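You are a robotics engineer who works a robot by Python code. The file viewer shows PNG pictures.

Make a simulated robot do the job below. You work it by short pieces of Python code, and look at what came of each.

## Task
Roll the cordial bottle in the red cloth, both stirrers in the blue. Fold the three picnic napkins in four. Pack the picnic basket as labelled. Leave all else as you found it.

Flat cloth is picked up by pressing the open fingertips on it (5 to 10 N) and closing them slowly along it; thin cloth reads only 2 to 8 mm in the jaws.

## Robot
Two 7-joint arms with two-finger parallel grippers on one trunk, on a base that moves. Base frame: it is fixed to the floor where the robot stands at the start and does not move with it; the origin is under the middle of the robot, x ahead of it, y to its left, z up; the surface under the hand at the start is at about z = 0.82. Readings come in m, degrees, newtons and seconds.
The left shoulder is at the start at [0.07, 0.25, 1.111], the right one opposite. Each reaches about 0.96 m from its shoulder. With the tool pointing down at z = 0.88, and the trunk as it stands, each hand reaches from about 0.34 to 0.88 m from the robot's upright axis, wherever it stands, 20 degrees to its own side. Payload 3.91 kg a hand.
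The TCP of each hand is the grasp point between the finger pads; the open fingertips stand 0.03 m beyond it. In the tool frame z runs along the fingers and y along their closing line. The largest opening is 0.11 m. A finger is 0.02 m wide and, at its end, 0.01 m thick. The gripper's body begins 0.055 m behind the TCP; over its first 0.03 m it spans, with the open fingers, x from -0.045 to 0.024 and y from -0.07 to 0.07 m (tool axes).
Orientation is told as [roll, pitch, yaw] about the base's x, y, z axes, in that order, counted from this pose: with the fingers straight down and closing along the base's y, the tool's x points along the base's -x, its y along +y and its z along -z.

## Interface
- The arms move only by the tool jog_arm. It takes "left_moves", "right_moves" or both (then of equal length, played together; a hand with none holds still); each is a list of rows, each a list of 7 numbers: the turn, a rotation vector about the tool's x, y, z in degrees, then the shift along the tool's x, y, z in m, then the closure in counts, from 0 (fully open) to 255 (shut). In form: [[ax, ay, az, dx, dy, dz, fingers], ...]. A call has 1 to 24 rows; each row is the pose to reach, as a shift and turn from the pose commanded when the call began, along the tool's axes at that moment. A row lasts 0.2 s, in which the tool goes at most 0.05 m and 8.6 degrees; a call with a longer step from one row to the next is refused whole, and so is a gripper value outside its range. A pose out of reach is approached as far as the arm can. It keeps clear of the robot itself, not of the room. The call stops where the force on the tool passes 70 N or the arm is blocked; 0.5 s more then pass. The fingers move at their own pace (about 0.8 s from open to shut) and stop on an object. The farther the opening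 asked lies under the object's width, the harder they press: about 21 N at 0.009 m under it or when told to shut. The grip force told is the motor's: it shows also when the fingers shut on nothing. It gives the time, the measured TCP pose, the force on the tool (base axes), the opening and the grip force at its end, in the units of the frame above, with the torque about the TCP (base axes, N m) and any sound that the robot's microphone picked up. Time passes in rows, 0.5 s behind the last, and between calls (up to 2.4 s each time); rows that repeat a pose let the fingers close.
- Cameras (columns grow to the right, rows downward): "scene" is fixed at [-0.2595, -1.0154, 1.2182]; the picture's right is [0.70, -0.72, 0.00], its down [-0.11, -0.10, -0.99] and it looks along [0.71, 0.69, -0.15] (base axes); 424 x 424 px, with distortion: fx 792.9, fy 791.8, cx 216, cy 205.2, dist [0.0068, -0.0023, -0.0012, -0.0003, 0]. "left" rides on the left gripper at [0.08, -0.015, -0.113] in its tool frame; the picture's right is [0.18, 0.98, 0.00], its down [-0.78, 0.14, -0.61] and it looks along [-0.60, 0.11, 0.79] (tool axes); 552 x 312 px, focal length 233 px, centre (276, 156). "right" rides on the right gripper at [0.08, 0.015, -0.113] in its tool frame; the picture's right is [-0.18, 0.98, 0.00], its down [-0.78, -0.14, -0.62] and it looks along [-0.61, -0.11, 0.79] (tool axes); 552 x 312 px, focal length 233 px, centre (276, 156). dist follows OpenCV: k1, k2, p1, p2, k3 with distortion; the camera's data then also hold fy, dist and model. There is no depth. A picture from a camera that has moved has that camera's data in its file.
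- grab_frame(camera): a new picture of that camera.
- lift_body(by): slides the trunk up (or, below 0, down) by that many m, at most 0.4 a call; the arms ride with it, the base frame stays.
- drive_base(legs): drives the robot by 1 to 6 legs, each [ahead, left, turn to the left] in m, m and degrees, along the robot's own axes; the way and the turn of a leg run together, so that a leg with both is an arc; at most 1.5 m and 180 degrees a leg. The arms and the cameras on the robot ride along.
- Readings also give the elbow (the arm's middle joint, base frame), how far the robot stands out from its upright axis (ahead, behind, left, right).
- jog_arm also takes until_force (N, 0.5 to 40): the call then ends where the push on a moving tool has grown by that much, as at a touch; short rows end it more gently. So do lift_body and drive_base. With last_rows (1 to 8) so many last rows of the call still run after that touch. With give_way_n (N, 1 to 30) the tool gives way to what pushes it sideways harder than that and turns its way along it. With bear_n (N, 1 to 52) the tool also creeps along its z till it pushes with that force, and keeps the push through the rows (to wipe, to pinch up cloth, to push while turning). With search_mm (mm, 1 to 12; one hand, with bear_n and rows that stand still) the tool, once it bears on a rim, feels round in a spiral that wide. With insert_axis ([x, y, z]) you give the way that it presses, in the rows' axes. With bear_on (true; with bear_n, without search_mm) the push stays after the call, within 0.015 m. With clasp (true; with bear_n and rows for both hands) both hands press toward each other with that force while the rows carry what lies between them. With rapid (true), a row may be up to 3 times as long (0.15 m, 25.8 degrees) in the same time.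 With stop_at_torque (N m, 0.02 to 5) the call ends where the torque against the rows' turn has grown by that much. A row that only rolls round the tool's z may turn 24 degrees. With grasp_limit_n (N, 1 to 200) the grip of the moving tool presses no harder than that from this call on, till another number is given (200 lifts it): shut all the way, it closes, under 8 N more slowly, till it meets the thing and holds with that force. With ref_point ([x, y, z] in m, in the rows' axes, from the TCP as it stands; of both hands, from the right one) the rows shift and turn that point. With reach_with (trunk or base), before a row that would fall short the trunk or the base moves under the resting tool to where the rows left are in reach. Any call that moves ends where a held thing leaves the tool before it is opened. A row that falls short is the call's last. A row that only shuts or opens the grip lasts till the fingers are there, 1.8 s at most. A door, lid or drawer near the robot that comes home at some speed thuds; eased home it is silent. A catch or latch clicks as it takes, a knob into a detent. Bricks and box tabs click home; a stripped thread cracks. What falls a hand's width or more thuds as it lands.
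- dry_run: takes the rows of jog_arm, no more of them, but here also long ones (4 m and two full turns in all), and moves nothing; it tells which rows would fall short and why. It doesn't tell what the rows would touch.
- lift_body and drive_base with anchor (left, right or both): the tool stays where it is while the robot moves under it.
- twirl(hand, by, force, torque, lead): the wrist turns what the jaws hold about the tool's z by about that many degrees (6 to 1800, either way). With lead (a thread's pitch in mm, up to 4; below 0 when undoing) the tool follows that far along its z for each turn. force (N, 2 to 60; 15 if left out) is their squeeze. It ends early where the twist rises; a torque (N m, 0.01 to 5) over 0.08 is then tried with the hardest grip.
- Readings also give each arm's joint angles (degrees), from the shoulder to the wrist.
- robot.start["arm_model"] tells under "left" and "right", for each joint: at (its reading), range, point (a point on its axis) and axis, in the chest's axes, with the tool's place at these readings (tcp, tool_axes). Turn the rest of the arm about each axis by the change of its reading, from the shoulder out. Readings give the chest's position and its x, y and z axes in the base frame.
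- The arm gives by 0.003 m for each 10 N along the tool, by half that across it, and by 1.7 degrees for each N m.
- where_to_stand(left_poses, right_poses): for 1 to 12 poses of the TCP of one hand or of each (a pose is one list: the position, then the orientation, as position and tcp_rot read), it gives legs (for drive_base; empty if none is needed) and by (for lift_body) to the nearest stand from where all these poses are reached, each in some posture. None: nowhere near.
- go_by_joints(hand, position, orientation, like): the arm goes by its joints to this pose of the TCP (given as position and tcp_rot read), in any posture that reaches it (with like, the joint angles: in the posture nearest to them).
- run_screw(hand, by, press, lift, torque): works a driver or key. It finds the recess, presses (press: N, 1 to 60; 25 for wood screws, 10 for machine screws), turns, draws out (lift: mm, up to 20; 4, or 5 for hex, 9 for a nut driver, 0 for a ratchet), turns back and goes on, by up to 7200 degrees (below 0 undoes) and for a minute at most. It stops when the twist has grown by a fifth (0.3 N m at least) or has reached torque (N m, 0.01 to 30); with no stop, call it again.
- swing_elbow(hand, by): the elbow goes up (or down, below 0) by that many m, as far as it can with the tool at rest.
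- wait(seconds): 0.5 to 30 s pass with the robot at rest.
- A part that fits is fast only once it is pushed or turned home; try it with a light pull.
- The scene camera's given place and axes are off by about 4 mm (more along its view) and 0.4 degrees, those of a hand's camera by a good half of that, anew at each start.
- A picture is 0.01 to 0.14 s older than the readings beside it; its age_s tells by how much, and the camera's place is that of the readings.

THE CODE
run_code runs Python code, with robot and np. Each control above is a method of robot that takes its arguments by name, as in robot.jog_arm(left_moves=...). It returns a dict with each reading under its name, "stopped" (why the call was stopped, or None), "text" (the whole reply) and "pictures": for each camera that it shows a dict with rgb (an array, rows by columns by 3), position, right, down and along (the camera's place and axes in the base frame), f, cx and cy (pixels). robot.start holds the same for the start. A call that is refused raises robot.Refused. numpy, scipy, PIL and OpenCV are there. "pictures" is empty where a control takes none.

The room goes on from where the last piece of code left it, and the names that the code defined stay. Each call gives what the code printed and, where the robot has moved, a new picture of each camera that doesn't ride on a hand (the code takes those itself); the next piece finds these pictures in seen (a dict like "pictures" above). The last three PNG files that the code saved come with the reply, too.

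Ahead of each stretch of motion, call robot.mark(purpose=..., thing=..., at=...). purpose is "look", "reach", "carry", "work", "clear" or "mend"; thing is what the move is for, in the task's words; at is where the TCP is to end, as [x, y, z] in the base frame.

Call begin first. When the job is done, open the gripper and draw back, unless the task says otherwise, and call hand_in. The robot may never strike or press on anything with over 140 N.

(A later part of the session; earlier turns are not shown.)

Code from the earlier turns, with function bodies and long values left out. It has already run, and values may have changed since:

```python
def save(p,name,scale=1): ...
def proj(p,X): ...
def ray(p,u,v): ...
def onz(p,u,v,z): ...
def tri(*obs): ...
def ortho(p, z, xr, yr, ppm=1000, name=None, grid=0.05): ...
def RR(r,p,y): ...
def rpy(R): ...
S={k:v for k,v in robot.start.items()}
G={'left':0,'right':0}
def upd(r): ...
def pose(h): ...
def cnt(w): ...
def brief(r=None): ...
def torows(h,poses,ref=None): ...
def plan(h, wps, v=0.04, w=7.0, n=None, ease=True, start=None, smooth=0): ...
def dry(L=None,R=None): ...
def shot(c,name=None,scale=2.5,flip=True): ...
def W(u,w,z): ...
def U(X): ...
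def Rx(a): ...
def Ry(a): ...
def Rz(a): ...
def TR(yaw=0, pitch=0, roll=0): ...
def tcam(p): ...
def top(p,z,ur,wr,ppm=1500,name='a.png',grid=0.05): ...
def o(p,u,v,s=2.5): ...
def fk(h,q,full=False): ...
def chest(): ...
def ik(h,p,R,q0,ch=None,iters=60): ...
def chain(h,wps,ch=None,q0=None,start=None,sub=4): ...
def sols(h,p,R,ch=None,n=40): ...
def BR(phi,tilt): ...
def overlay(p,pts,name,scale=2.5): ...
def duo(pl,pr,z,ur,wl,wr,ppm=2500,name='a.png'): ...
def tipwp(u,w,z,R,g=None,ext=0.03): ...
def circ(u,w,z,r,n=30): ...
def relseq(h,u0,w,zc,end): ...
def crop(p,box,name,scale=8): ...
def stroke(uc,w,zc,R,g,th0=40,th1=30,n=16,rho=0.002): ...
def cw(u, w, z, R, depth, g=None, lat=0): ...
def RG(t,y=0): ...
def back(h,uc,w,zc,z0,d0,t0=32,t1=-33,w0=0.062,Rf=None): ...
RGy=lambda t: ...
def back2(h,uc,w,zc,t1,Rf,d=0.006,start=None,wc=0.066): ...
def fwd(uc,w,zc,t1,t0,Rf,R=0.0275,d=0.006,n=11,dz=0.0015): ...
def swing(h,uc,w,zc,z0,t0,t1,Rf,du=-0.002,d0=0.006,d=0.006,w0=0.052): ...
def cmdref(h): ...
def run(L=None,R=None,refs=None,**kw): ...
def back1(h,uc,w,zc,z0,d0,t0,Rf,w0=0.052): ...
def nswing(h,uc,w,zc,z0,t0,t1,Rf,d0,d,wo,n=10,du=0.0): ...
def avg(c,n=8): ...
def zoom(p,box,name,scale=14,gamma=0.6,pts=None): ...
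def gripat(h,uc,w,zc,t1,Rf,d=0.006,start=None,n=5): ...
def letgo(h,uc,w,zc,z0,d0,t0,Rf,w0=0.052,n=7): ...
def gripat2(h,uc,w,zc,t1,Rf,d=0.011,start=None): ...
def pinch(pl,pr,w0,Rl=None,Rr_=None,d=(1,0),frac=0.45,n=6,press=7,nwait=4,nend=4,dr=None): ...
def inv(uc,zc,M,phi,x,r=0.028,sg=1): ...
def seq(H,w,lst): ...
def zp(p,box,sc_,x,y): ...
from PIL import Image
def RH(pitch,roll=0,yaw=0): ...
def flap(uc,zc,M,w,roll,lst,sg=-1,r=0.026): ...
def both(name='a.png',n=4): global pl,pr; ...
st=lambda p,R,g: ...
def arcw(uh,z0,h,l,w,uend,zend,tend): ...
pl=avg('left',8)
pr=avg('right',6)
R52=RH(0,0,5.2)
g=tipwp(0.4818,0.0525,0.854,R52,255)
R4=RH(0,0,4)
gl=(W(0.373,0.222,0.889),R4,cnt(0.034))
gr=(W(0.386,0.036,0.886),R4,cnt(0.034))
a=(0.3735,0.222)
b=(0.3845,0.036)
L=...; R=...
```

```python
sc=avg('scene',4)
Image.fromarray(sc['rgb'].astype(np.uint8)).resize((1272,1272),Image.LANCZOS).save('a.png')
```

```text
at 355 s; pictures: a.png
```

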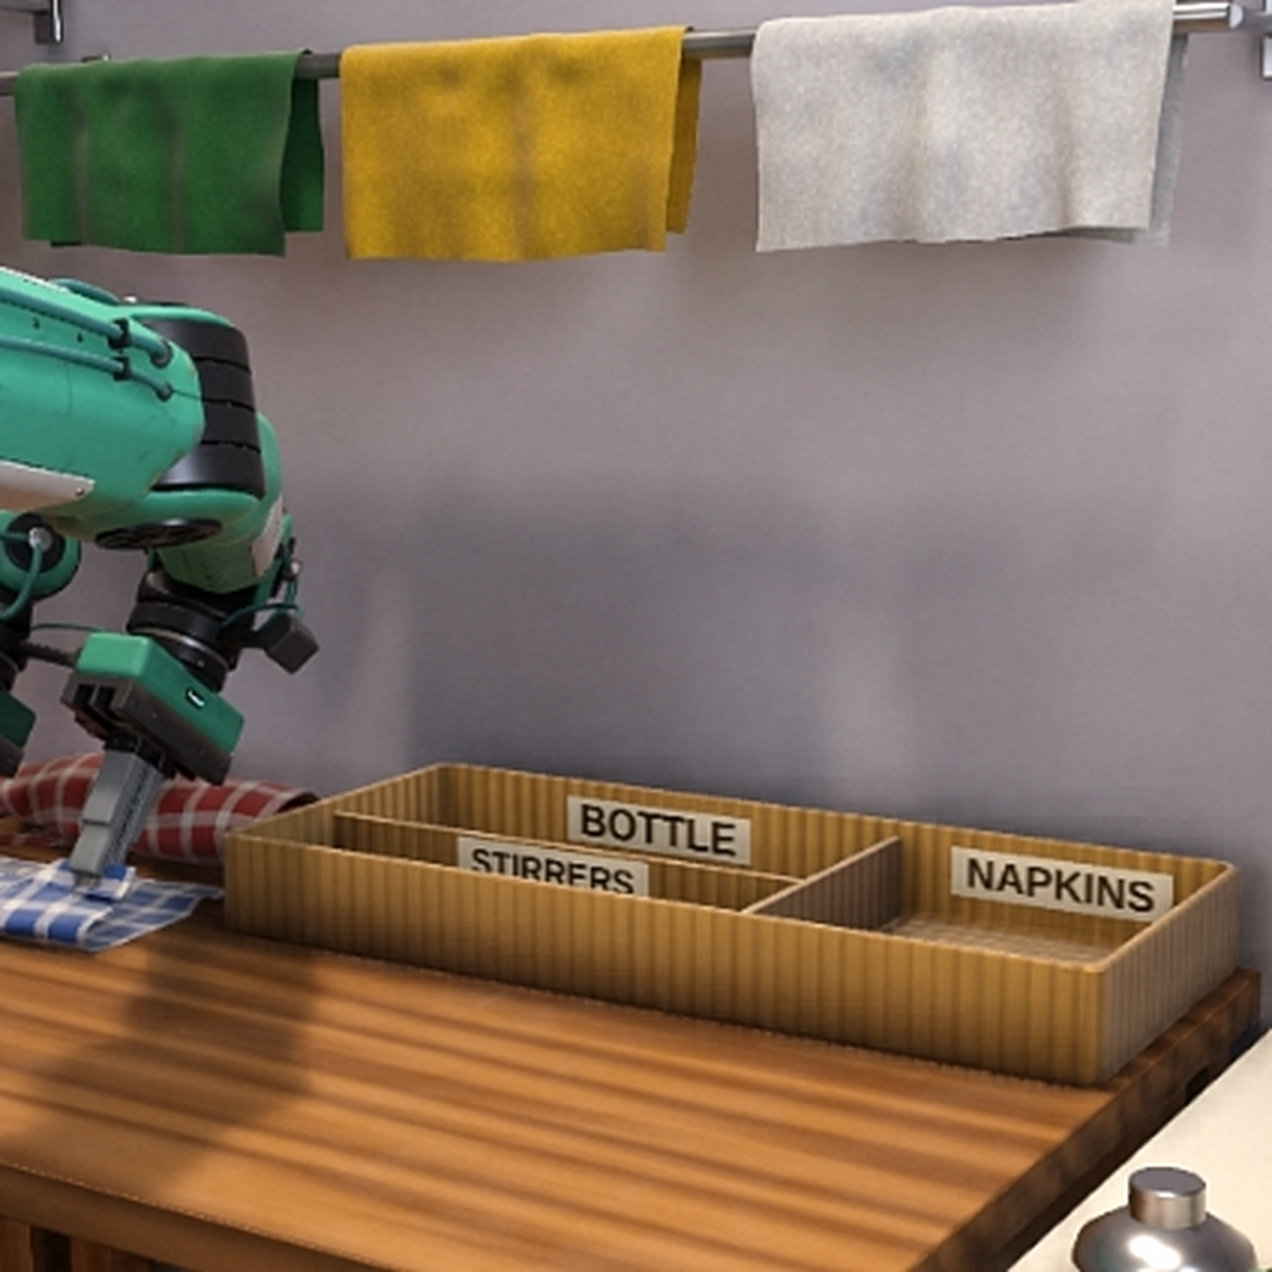

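```python
sc=avg('scene',10)
zoom(sc,(0,260,90,330),'a.png',12,0.8,pts=[W(u,0.008,0.84) for u in np.arange(0.42,0.61,0.02)])
print(U(onz(pr,(603+.5)/2-.5,(726-624+.5)/2-.5,0.843)),U(onz(pr,(182+.5)/2-.5,(918-624+.5)/2-.5,0.84)))
print(U(onz(pl,(637+.5)/2-.5,(282+.5)/2-.5,0.845)),U(onz(pl,(690+.5)/2-.5,(120+.5)/2-.5,0.846)),U(onz(pl,(738+.5)/2-.5,(5+.5)/2-.5,0.846)))
print(G)
```

```text
[0.4485 0.0071 0.843 ] [0.599  0.0247 0.84  ]
[0.4339 0.2583 0.845 ] [0.443  0.1815 0.846 ] [0.4414 0.1436 0.846 ]
{'left': 255.0, 'right': 255.0}
at 355 s; pictures: a.png
```

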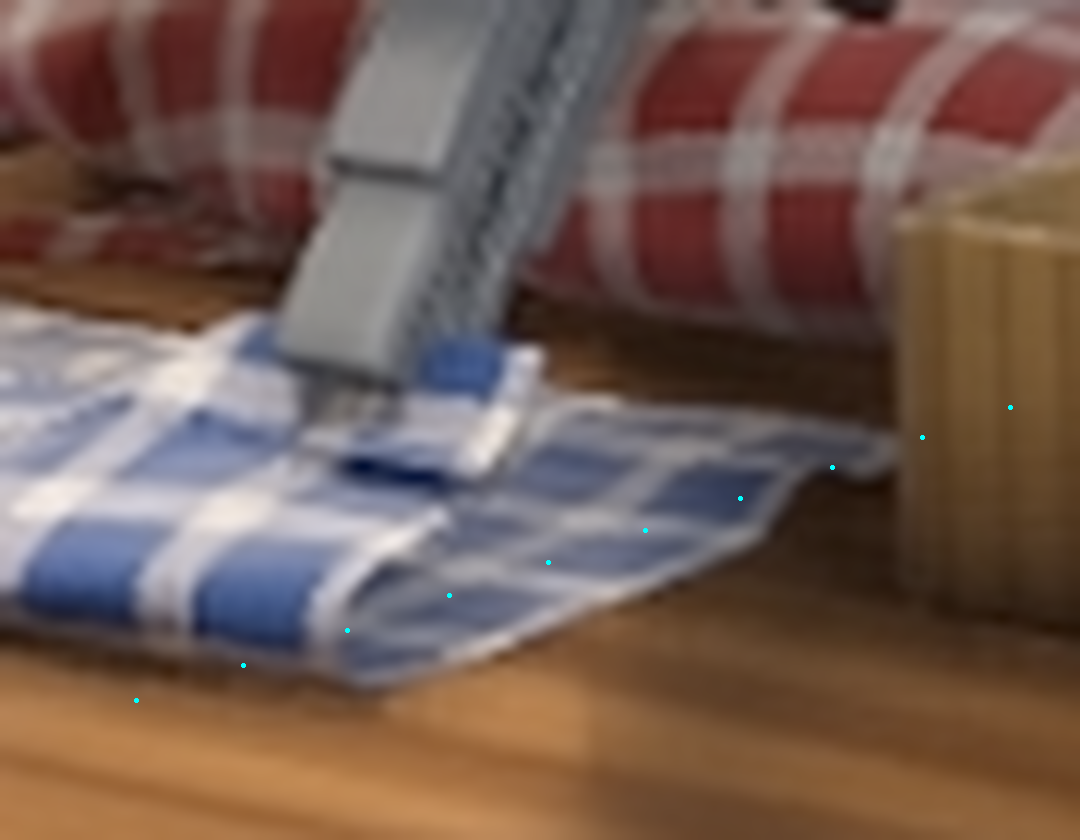

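```python
Ra=RH(35,0,4)
robot.mark(purpose="work",thing="blue cloth",at=list(map(float,tipwp(0.509,0.2255,0.853,Ra)[0])))
L=plan('left',[tipwp(0.509,0.2255,0.853,Ra,255)],n=2,ease=False); R=plan('right',[tipwp(0.500,0.0415,0.862,Ra,255)],n=2,ease=False)
L+=[(L[-1][0],Ra,cnt(0.013))]; R+=[(R[-1][0],Ra,cnt(0.013))]
run(L,R)
Rb=RH(0,0,4)
robot.mark(purpose="reach",thing="blue cloth",at=list(map(float,W(0.565,0.225,0.91))))
L=plan('left',[tipwp(0.527,0.226,0.872,RH(32,0,4),cnt(0.015)),(W(0.562,0.225,0.915),Rb,cnt(0.034))],n=7)
R=plan('right',[tipwp(0.518,0.042,0.881,RH(32,0,4),cnt(0.015)),(W(0.572,0.045,0.915),Rb,cnt(0.034))],n=7)
run(L,R)
both('a.png',4)
duo(pl,pr,0.843,(0.41,0.65),(0.10,0.30),(-0.03,0.17),2500,'b.png')
```

```text
t 356.9 stopped: None
  left [0.4635, 0.3371, 0.8772] [35.3, 0.1, 106.7] F [-0.2, -0.1, 0.1] T [0.04, -0.07, 0.0] open 0.0129 ff 0.0 j [82.9, 21.0, -110.8, 49.9, -61.9, 98.3, -60.4] elb [0.226, 0.4381, 1.172]
  right [0.4956, 0.1544, 0.8865] [35.3, 0.3, 106.6] F [0.8, -0.3, 0.0] T [0.04, 0.08, -0.03] open 0.0129 ff 0.1 j [78.2, -12.6, -105.4, 22.2, 115.4, -104.8, -58.4] elb [0.3428, -0.0687, 1.1422]
t 359.5 stopped: None
  left [0.4982, 0.3437, 0.9152] [0.0, 0.0, 107.0] F [-0.2, -0.1, 0.6] T [0.02, -0.04, 0.01] open 0.033 ff 0.1 j [93.9, 31.7, -114.8, 77.3, -81.5, 68.5, -42.5] elb [0.185, 0.4991, 1.241]
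  right [0.5482, 0.1697, 0.9152] [-0.2, -0.3, 106.9] F [0.8, -0.6, 0.1] T [0.09, 0.11, 0.0] open 0.0333 ff 0.0 j [90.0, 0.3, -111.7, 56.1, 102.4, -71.6, -40.1] elb [0.3853, -0.1512, 1.2179]
at 360 s; pictures: scene, a.png, b.png
```

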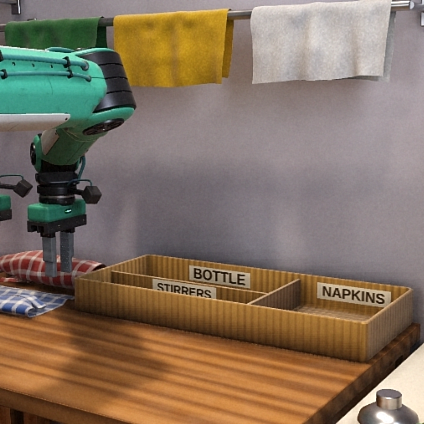

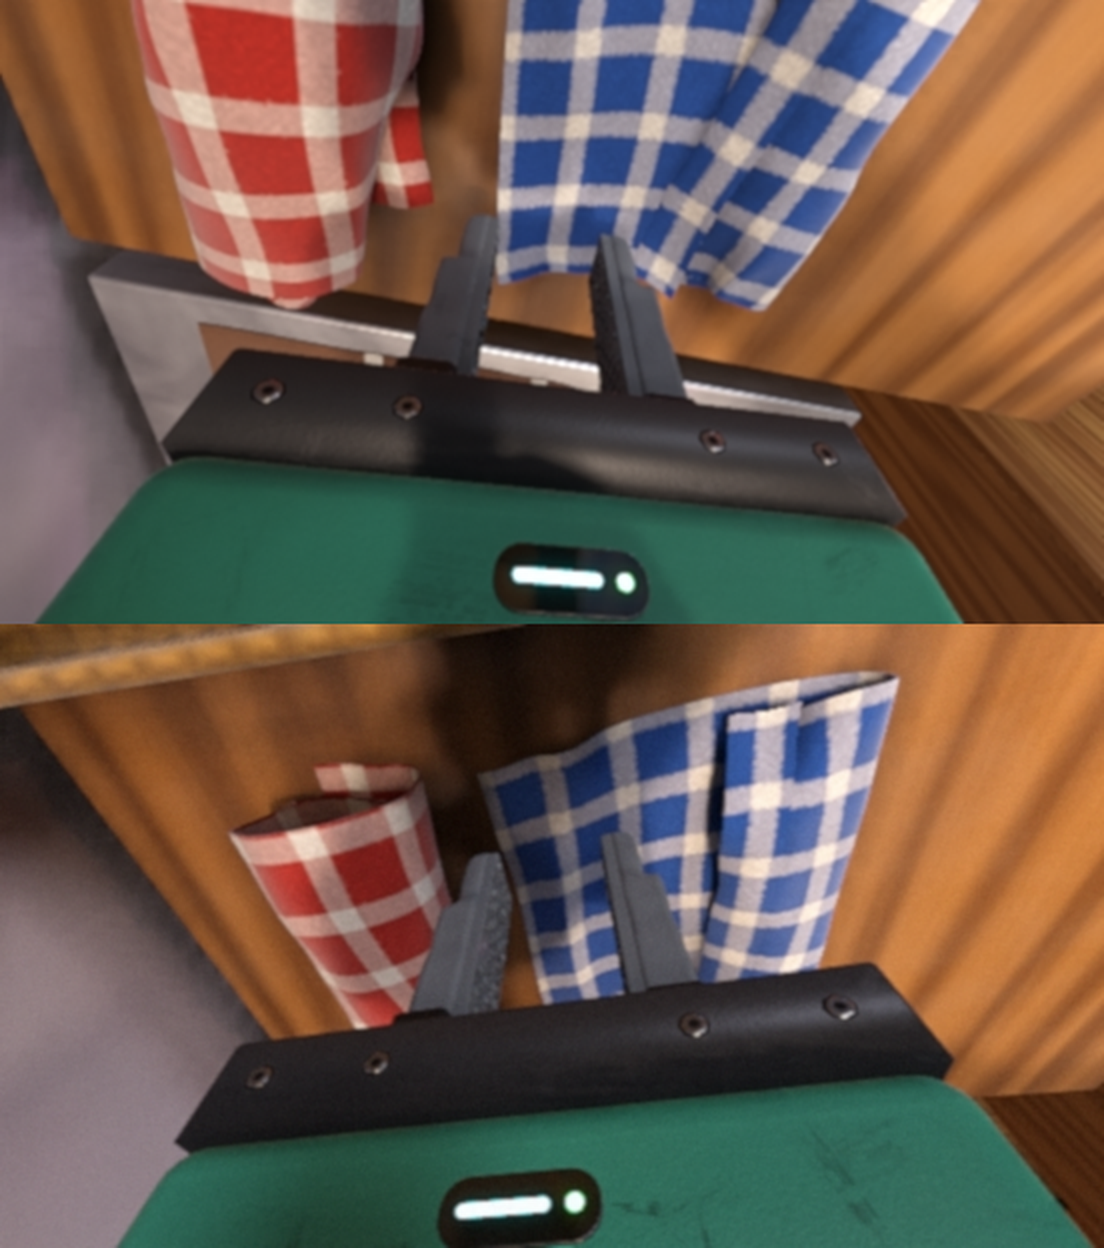

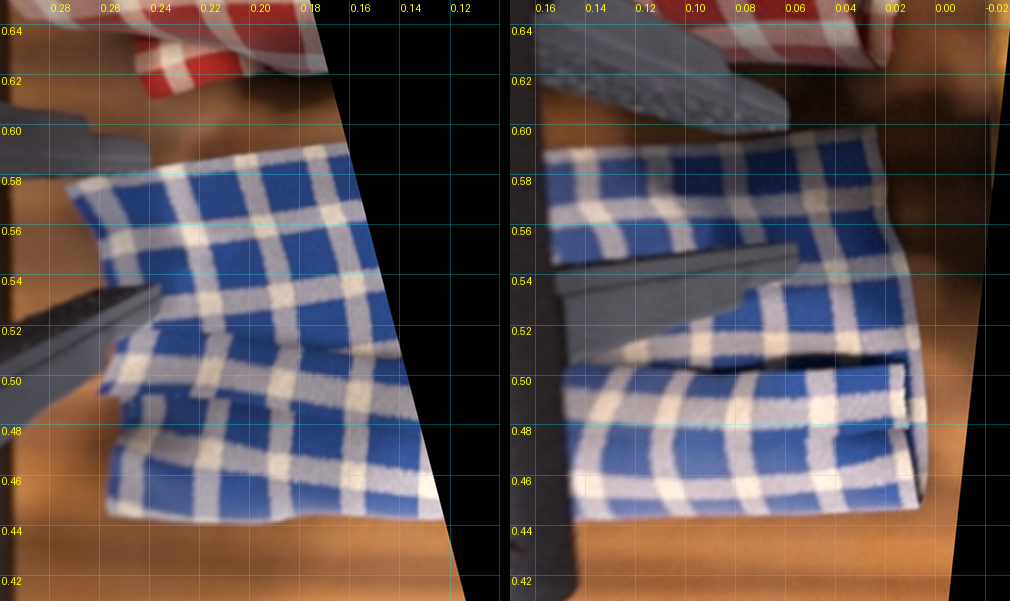

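```python
Rb=RH(0,0,4)
pL=(0.5625,0.228,0.873); pR=(0.574,0.050,0.870)
robot.mark(purpose="reach",thing="blue cloth",at=list(map(float,W(*pL))))
L=plan('left',[(W(pL[0],pL[1],pL[2]+0.001),Rb,cnt(0.034))],v=0.018,n=4); R=plan('right',[(W(pR[0],pR[1],pR[2]+0.001),Rb,cnt(0.034))],v=0.018,n=4)
run(L,R)
robot.mark(purpose="work",thing="blue cloth",at=list(map(float,W(pL[0]-0.015,pL[1],pL[2]))))
dd=(-np.cos(np.radians(4)),-np.sin(np.radians(4)))
pinch(pL,pR,0.034,Rl=Rb,Rr_=Rb,d=dd)
print(U(pose('left')[0]),U(pose('right')[0]))
both('a.png',4)
```

```text
t 360.9 stopped: None
  left [0.4994, 0.3463, 0.8738] [-0.3, -0.1, 106.5] F [-0.3, -0.4, 0.3] T [0.04, -0.05, 0.01] open 0.033 ff 0.1 j [90.1, 30.6, -115.4, 74.8, -83.4, 65.4, -43.5] elb [0.19, 0.4931, 1.218]
  right [0.5492, 0.1749, 0.871] [0.4, 0.0, 106.9] F [0.9, -0.4, 0.1] T [0.08, 0.12, -0.01] open 0.0333 ff 0.2 j [85.4, -2.1, -111.9, 50.7, 100.5, -70.4, -42.2] elb [0.379, -0.135, 1.1861]
t 364.0 stopped: None
  left [0.4848, 0.3409, 0.873] [-0.2, 0.1, 106.9] F [0.8, 0.0, 8.3] T [0.05, -0.07, 0.0] open 0.0023 ff 3.4 j [90.4, 31.9, -115.7, 78.1, -84.4, 64.9, -41.1] elb [0.1838, 0.5, 1.219]
  right [0.5347, 0.1717, 0.869] [-0.4, 0.2, 106.2] F [1.7, -0.3, 6.8] T [0.05, 0.07, -0.01] open 0.0023 ff 4.7 j [85.8, -0.6, -112.2, 55.5, 98.8, -69.2, -37.8] elb [0.382, -0.1449, 1.1889]
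[0.5479 0.226  0.873 ] [0.5594 0.0499 0.869 ]
at 364 s; pictures: scene, a.png
```

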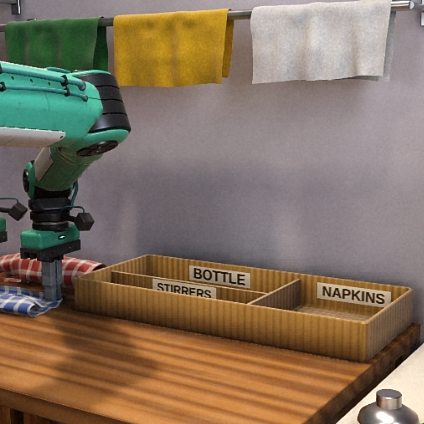

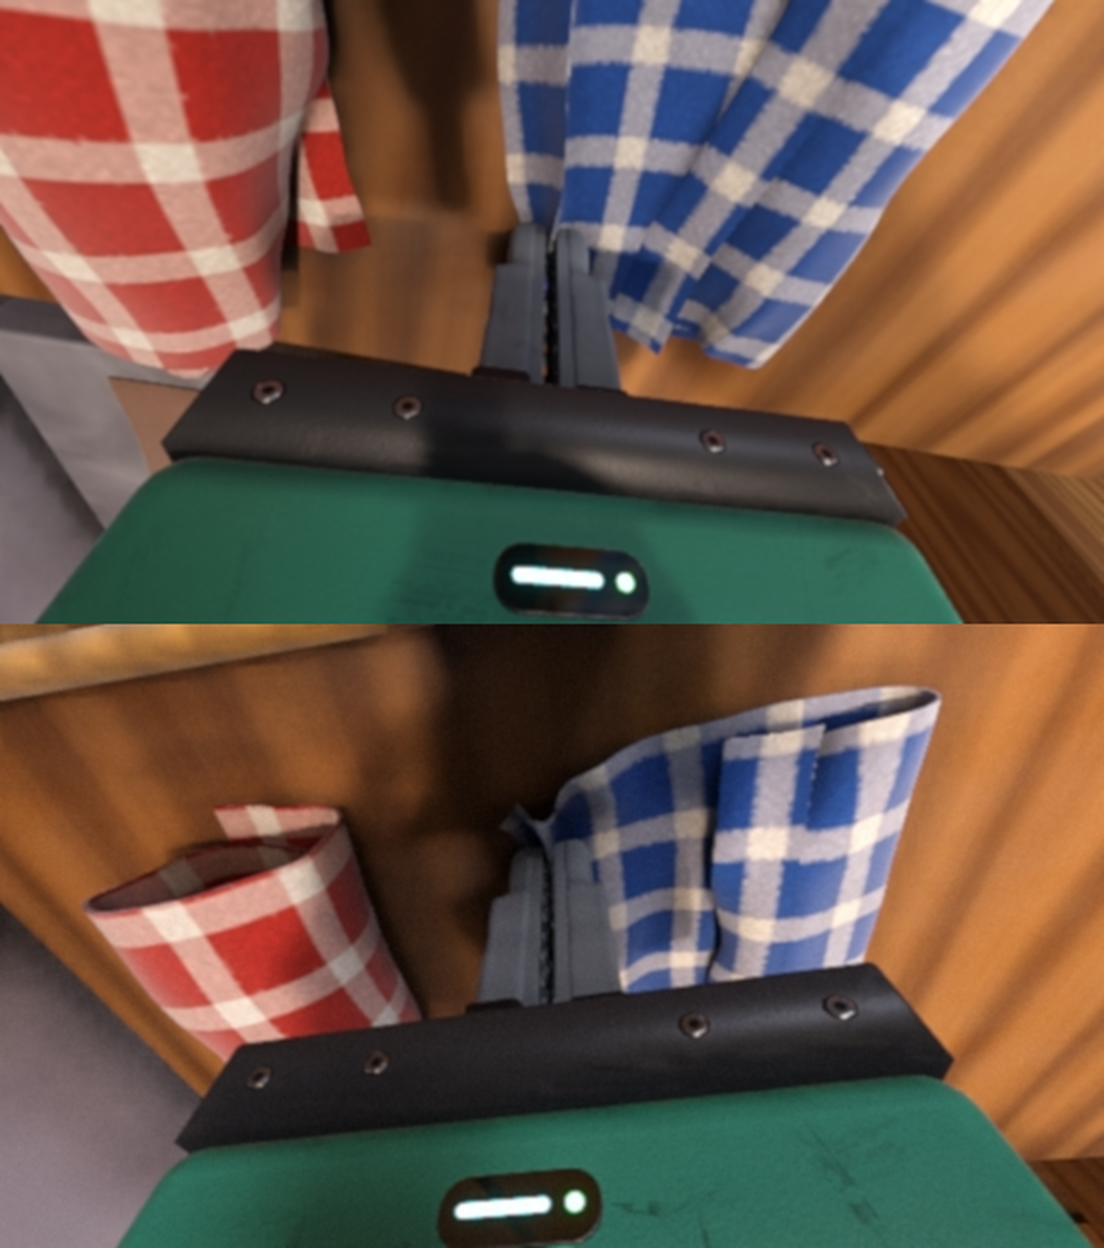

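```python
def arcy(uh,z0,h,l,w,uend,zend,tend,yaw=0):
    out=[]
    for a_,t in[(20,0),(50,0),(80,0)]:
        out.append(tipwp(uh+0.97*l*np.cos(np.radians(a_)),w,z0+0.97*l*np.sin(np.radians(a_)),RH(t,0,yaw),255))
    for a_,t in[(112,0.25),(140,0.55),(165,0.85)]:
        out.append(tipwp(uh+0.97*(l-h)*np.cos(np.radians(a_)),w,z0+h+0.97*(l-h)*np.sin(np.radians(a_)),RH(t*tend,0,yaw),255))
    return out+[tipwp(uend,w,zend,RH(tend,0,yaw),255)]
wl=arcy(0.484,0.843,0.010,0.064,0.225,0.430,0.856,-25,3); wr=arcy(0.492,0.840,0.020,0.067,0.046,0.443,0.862,-25,3)
robot.mark(purpose="work",thing="blue cloth",at=list(map(float,wl[-1][0])))
L=plan('left',wl,v=0.016,w=4,n=15,smooth=1); R=plan('right',wr,v=0.016,w=4,n=15,smooth=1)
d=dry(L,R)
if 'every row' in d['text']:
    run(L,R)
    both('a.png',4)
    sc=avg('scene',6); zoom(sc,(0,260,90,330),'b.png',10,0.8)
```

```text
every row is in reach
t 367.4 stopped: None
  left [0.3564, 0.3115, 0.8824] [-24.8, 0.2, 105.7] F [0.4, -1.5, 0.3] T [-0.01, 0.02, 0.0] open 0.0023 ff 2.7 j [93.7, 46.4, -123.1, 118.8, -131.9, 59.9, 1.8] elb [0.1061, 0.5671, 1.2329]
  right [0.4086, 0.1384, 0.888] [-24.9, -0.1, 106.2] F [0.3, 0.4, 0.0] T [0.13, 0.12, 0.04] open 0.0023 ff 4.8 j [96.7, 6.1, -122.7, 101.0, 61.6, -60.5, 14.8] elb [0.3931, -0.192, 1.2621]
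at 367 s; pictures: scene, a.png, b.png
```

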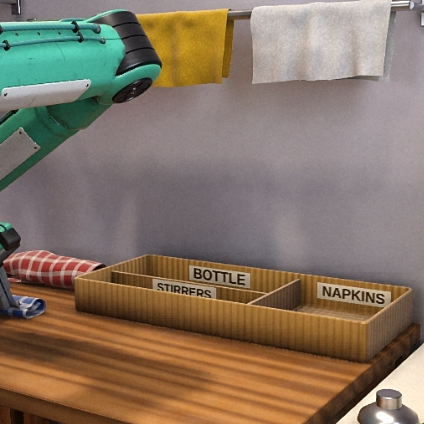

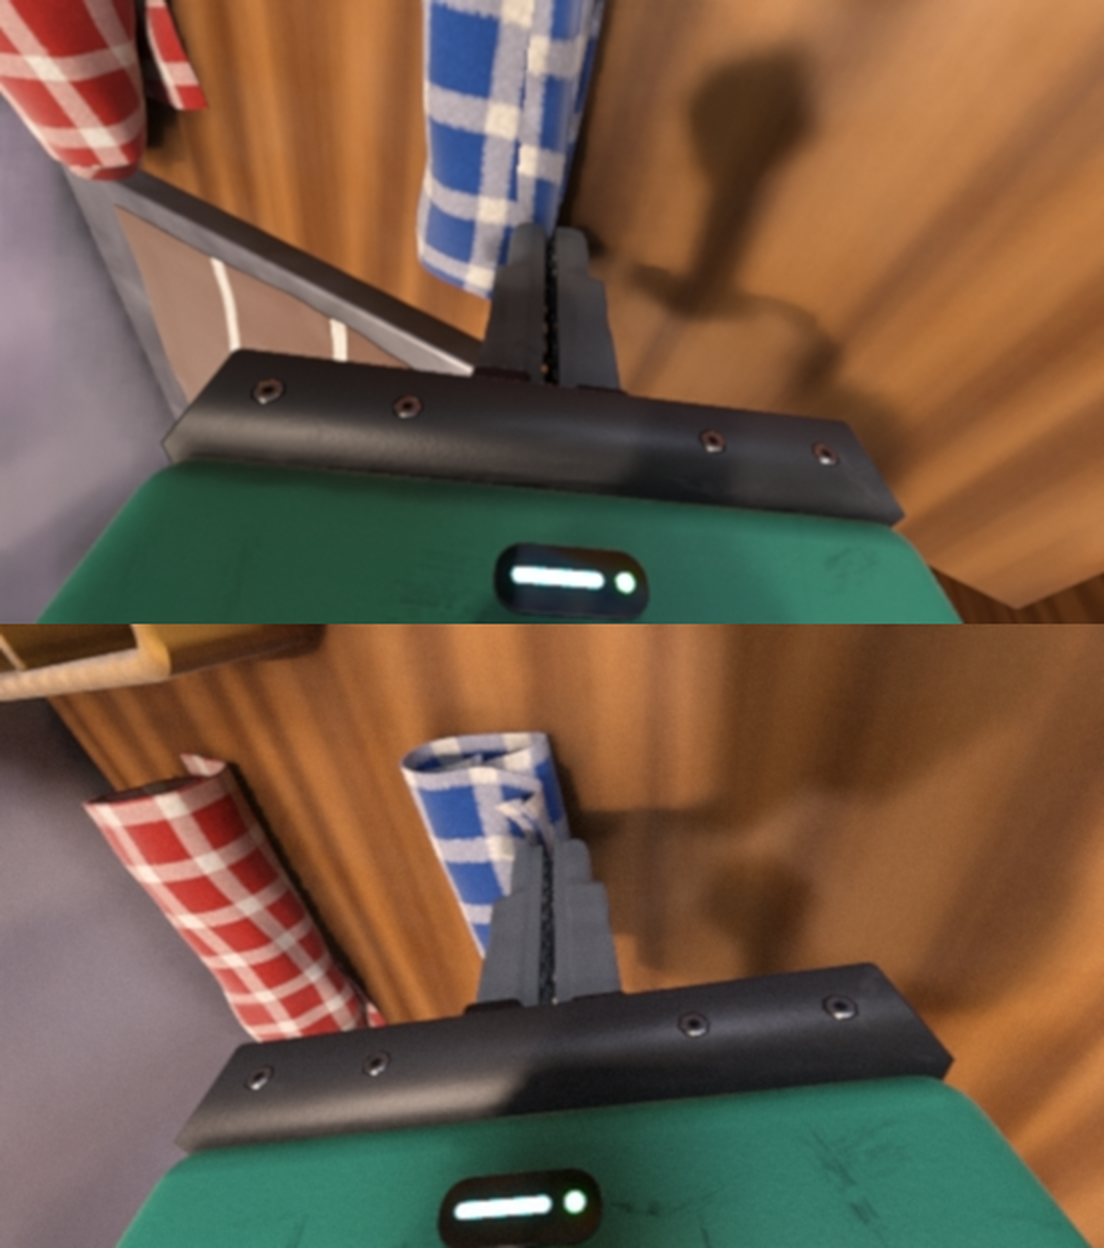

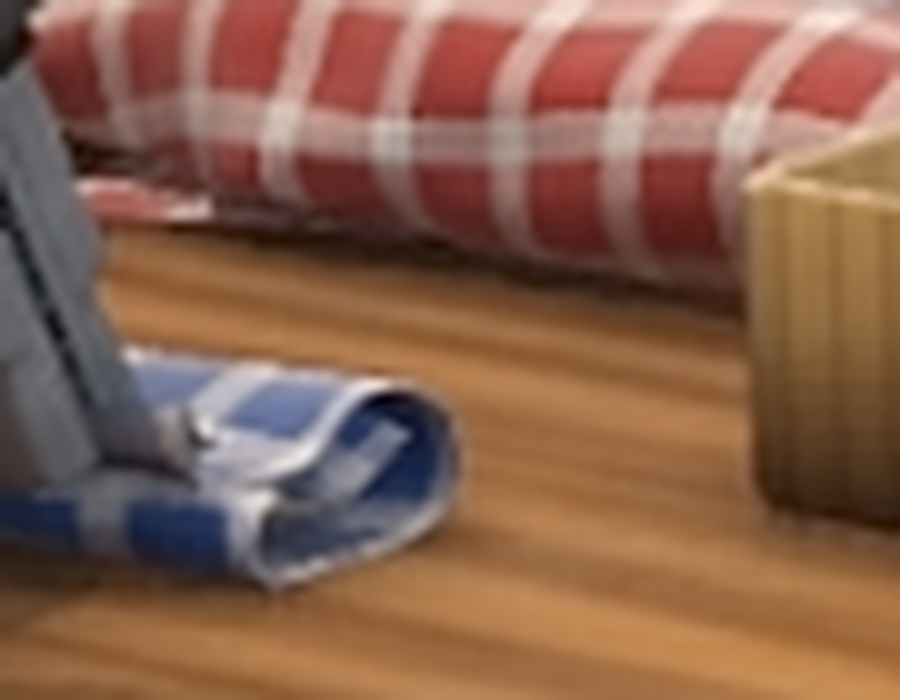

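```python
duo(pl,pr,0.852,(0.38,0.54),(0.10,0.30),(-0.03,0.17),2500,'b.png')
for nm,p,pts in(('L',pl,[(425,5),(422,130),(418,255),(605,5),(580,130)]),('R',pr,[(402,765-624),(440,860-624),(482,950-624),(546,733-624),(568,835-624)])):
    for x,y in pts:
        print(nm,x,y,U(onz(p,(x+.5)/2-.5,(y+.5)/2-.5,0.852)),U(onz(p,(x+.5)/2-.5,(y+.5)/2-.5,0.845)))
```

```text
L 425 5 [0.4887 0.1675 0.852 ] [0.4938 0.1687 0.845 ]
L 422 130 [0.4873 0.2052 0.852 ] [0.4924 0.2084 0.845 ]
L 418 255 [0.486  0.2577 0.852 ] [0.491  0.2635 0.845 ]
L 605 5 [0.4328 0.1533 0.852 ] [0.4351 0.1539 0.845 ]
L 580 130 [0.4307 0.1854 0.852 ] [0.4329 0.1876 0.845 ]
R 402 141 [0.5033 0.015  0.852 ] [0.5103 0.0178 0.845 ]
R 440 236 [0.4997 0.055  0.852 ] [0.5064 0.06   0.845 ]
R 482 326 [0.4914 0.1037 0.852 ] [0.4977 0.1113 0.845 ]
R 546 109 [0.442  0.0032 0.852 ] [0.4456 0.0055 0.845 ]
R 568 211 [0.4386 0.0371 0.852 ] [0.442  0.0411 0.845 ]
at 367 s; pictures: b.png
```

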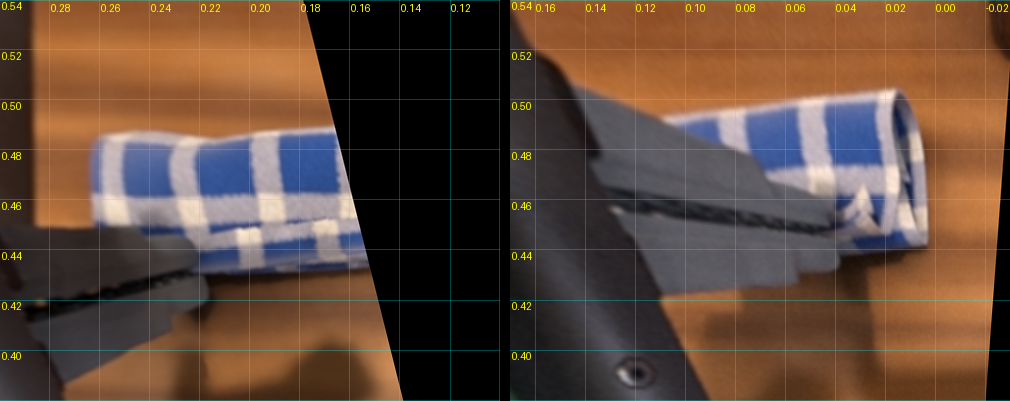

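```python
Ra=RH(-25,0,3)
robot.mark(purpose="work",thing="blue cloth",at=list(map(float,tipwp(0.420,0.2245,0.850,Ra)[0])))
L=plan('left',[tipwp(0.424,0.2247,0.854,Ra,255),tipwp(0.419,0.2245,0.850,Ra,255)],n=3,ease=False); R=plan('right',[tipwp(0.433,0.0455,0.859,Ra,255),tipwp(0.427,0.045,0.850,Ra,255)],n=3,ease=False)
L+=[(L[-1][0],Ra,cnt(0.013))]; R+=[(R[-1][0],Ra,cnt(0.013))]
run(L,R)
robot.mark(purpose="clear",thing="blue cloth",at=list(map(float,W(0.45,0.235,0.94))))
Rb=RH(0,0,3)
L=plan('left',[tipwp(0.398,0.224,0.866,RH(-25,0,3),cnt(0.016)),tipwp(0.41,0.228,0.895,RH(-15,0,3),cnt(0.03)),(W(0.452,0.235,0.94),Rb,cnt(0.06))],n=8,smooth=1)
R=plan('right',[tipwp(0.406,0.044,0.866,RH(-25,0,3),cnt(0.016)),tipwp(0.42,0.038,0.895,RH(-15,0,3),cnt(0.03)),(W(0.460,0.025,0.94),Rb,cnt(0.06))],n=8,smooth=1)
run(L,R)
both('a.png',4)
duo(pl,pr,0.850,(0.36,0.54),(0.10,0.30),(-0.03,0.17),2500,'b.png')
sc=avg('scene',6); zoom(sc,(0,260,90,330),'c.png',10,0.8)
```

```text
t 373.1 stopped: None
  left [0.347, 0.3072, 0.8771] [-24.8, -0.3, 105.7] F [-0.5, -0.3, 0.2] T [0.03, -0.03, 0.0] open 0.0132 ff 0.0 j [92.7, 46.3, -123.2, 120.0, -133.6, 61.1, 3.3] elb [0.1069, 0.5661, 1.2289]
  right [0.3953, 0.1334, 0.8771] [-24.9, 0.0, 105.7] F [1.0, -0.6, 0.2] T [0.1, 0.14, 0.03] open 0.0132 ff 0.0 j [95.5, 5.9, -123.2, 102.5, 59.6, -61.4, 17.6] elb [0.393, -0.191, 1.2539]
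t 375.7 stopped: None
  left [0.3893, 0.3287, 0.9409] [-0.2, 0.0, 105.6] F [-0.2, -0.2, -0.6] T [0.03, -0.04, 0.0] open 0.0607 ff 0.0 j [101.4, 42.6, -119.3, 102.5, -86.5, 67.1, -30.1] elb [0.1251, 0.55, 1.2749]
  right [0.443, 0.1254, 0.9402] [-0.1, -0.2, 105.7] F [1.0, -0.4, -0.3] T [0.07, 0.15, -0.01] open 0.0607 ff 0.0 j [97.4, 10.3, -113.8, 86.9, 98.9, -67.8, -19.4] elb [0.3959, -0.22, 1.2679]
at 376 s; pictures: scene, a.png, b.png, c.png
```

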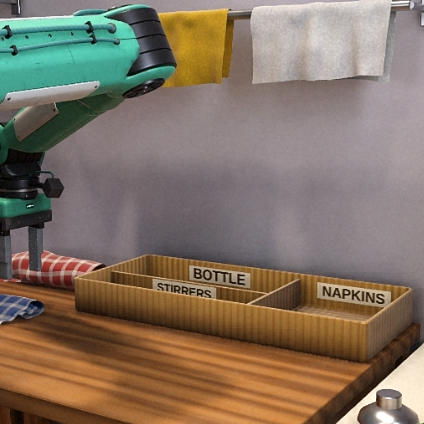

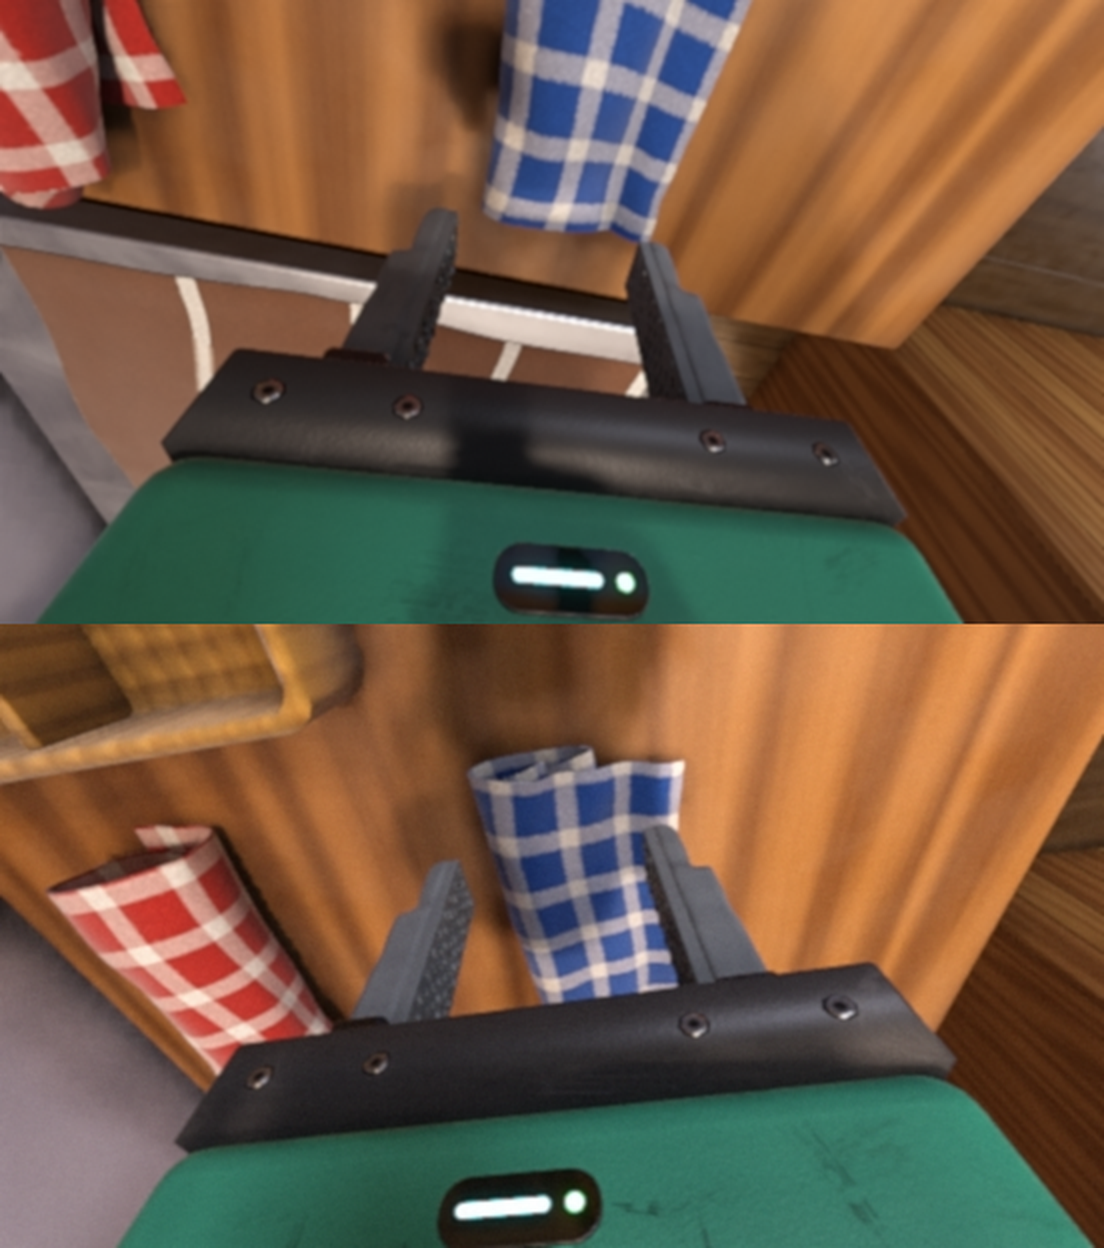

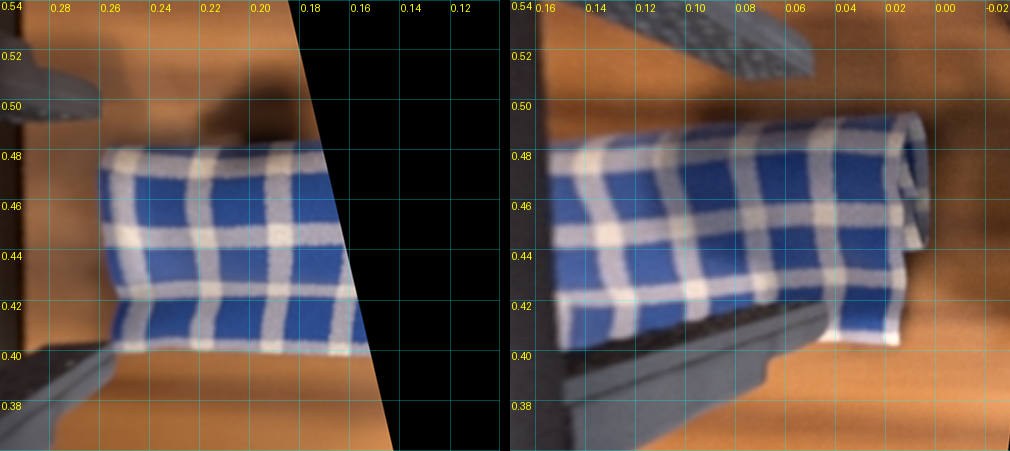

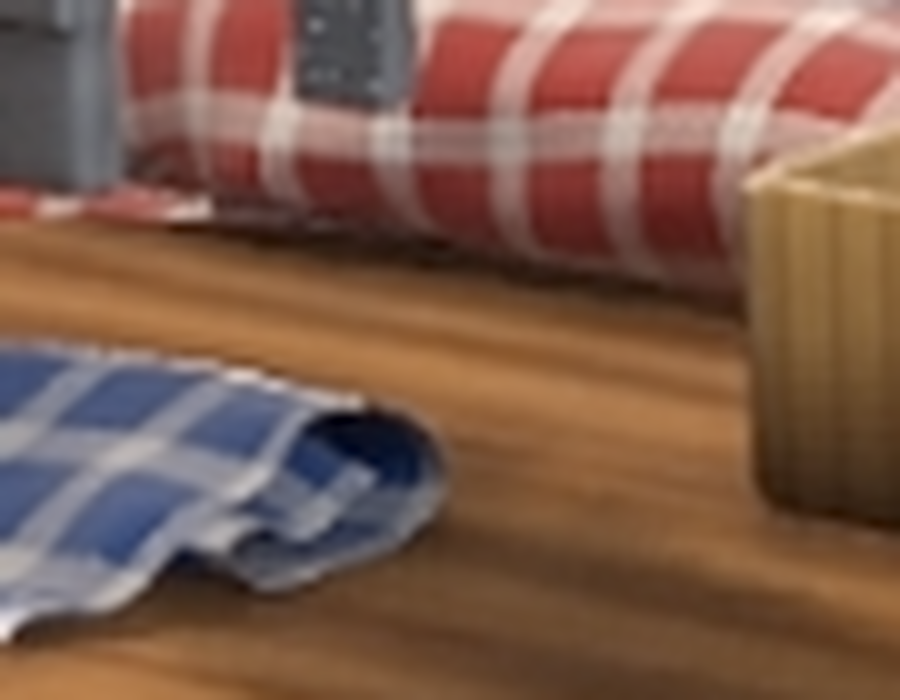

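```python
Rb=RH(0,0,3)
robot.mark(purpose="reach",thing="blue cloth roll with both stirrers",at=list(map(float,W(0.461,0.122,0.873))))
L=plan('left',[(W(0.456,0.20,0.94),Rb,cnt(0.064)),(W(0.461,0.13,0.925),Rb,cnt(0.068)),(W(0.461,0.122,0.90),Rb,cnt(0.068)),(W(0.461,0.122,0.8745),Rb,cnt(0.068))],n=10,smooth=1)
R=plan('right',[(W(0.46,-0.06,0.98),RH(-12,0,2),cnt(0.05)),(W(0.47,-0.15,1.10),RH(-45,0,0),cnt(0.04))],n=10,smooth=1)
for a,b in zip(L,R): print(U(a[0]).round(3),U(b[0]).round(3))
d=dry(L,R)
```

```text
[0.453 0.223 0.941] [0.46  0.005 0.949]
[0.455 0.207 0.94 ] [ 0.46  -0.021  0.962]
[0.457 0.188 0.937] [ 0.46  -0.049  0.977]
[0.458 0.17  0.934] [ 0.461 -0.07   0.995]
[0.459 0.152 0.93 ] [ 0.463 -0.087  1.016]
[0.46  0.136 0.923] [ 0.465 -0.103  1.037]
[0.461 0.127 0.91 ] [ 0.466 -0.118  1.058]
[0.461 0.123 0.894] [ 0.468 -0.133  1.077]
[0.461 0.122 0.882] [ 0.469 -0.144  1.092]
[0.461 0.122 0.874] [ 0.47 -0.15  1.1 ]
every row is in reach
at 376 s; pictures: scene
```

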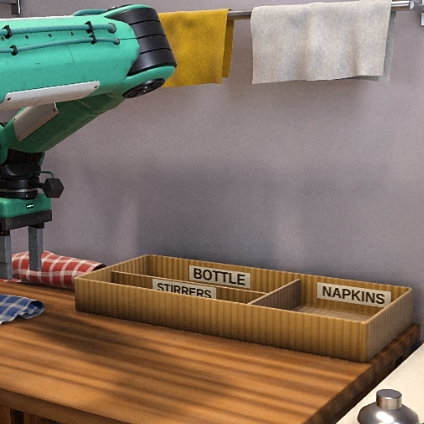

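```python
run(L,R)
pl0=avg('left',3)
n=10
Q=[(W(0.461,0.122,0.8735),Rb,cnt(0.068))]*3+[(W(0.461+0.004*i/n,0.122,0.8735),Rb,cnt(0.068-0.056*i/n)) for i in range(1,n+1)]+[(W(0.465,0.122,0.8735),Rb,255)]*4
run(Q,None,bear_n=4,grasp_limit_n=12)
print(U(pose('left')[0]))
both('a.png',4)
Image.fromarray(pl0['rgb'].astype(np.uint8)).resize((1104,624),Image.LANCZOS).save('b.png')
sc=avg('scene',6); zoom(sc,(0,260,90,330),'c.png',10,0.8)
```

```text
t 378.8 stopped: None
  left [0.4235, 0.2201, 0.874] [0.0, 0.0, 105.7] F [-0.4, -0.1, -0.2] T [0.02, -0.06, 0.01] open 0.0667 ff 0.0 j [92.3, 26.9, -117.5, 93.9, -89.8, 63.4, -20.7] elb [0.2062, 0.4741, 1.2321]
  right [0.4913, -0.0427, 1.101] [-44.7, 0.1, 102.5] F [1.1, -0.8, 0.2] T [0.12, 0.16, 0.04] open 0.0406 ff 0.0 j [118.1, 38.0, -120.5, 123.4, 53.5, -66.2, 7.4] elb [0.3359, -0.4179, 1.371]
t 384.6 stopped: None
  left [0.4261, 0.2205, 0.8729] [0.3, -0.1, 105.7] F [-0.5, -0.2, 4.5] T [0.06, 0.01, 0.03] open 0.0182 ff 12.9 j [91.9, 26.7, -117.2, 93.0, -89.5, 63.8, -21.5] elb [0.207, 0.472, 1.2291]
  right [0.4909, -0.0429, 1.1012] [-44.8, 0.1, 102.5] F [1.0, -0.8, 0.3] T [0.12, 0.16, 0.06] open 0.0406 ff 0.0 j [118.1, 38.0, -120.5, 123.4, 53.6, -66.2, 7.4] elb [0.3359, -0.4179, 1.371]
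[0.4642 0.1214 0.8729]
at 385 s; pictures: scene, a.png, b.png, c.png
```

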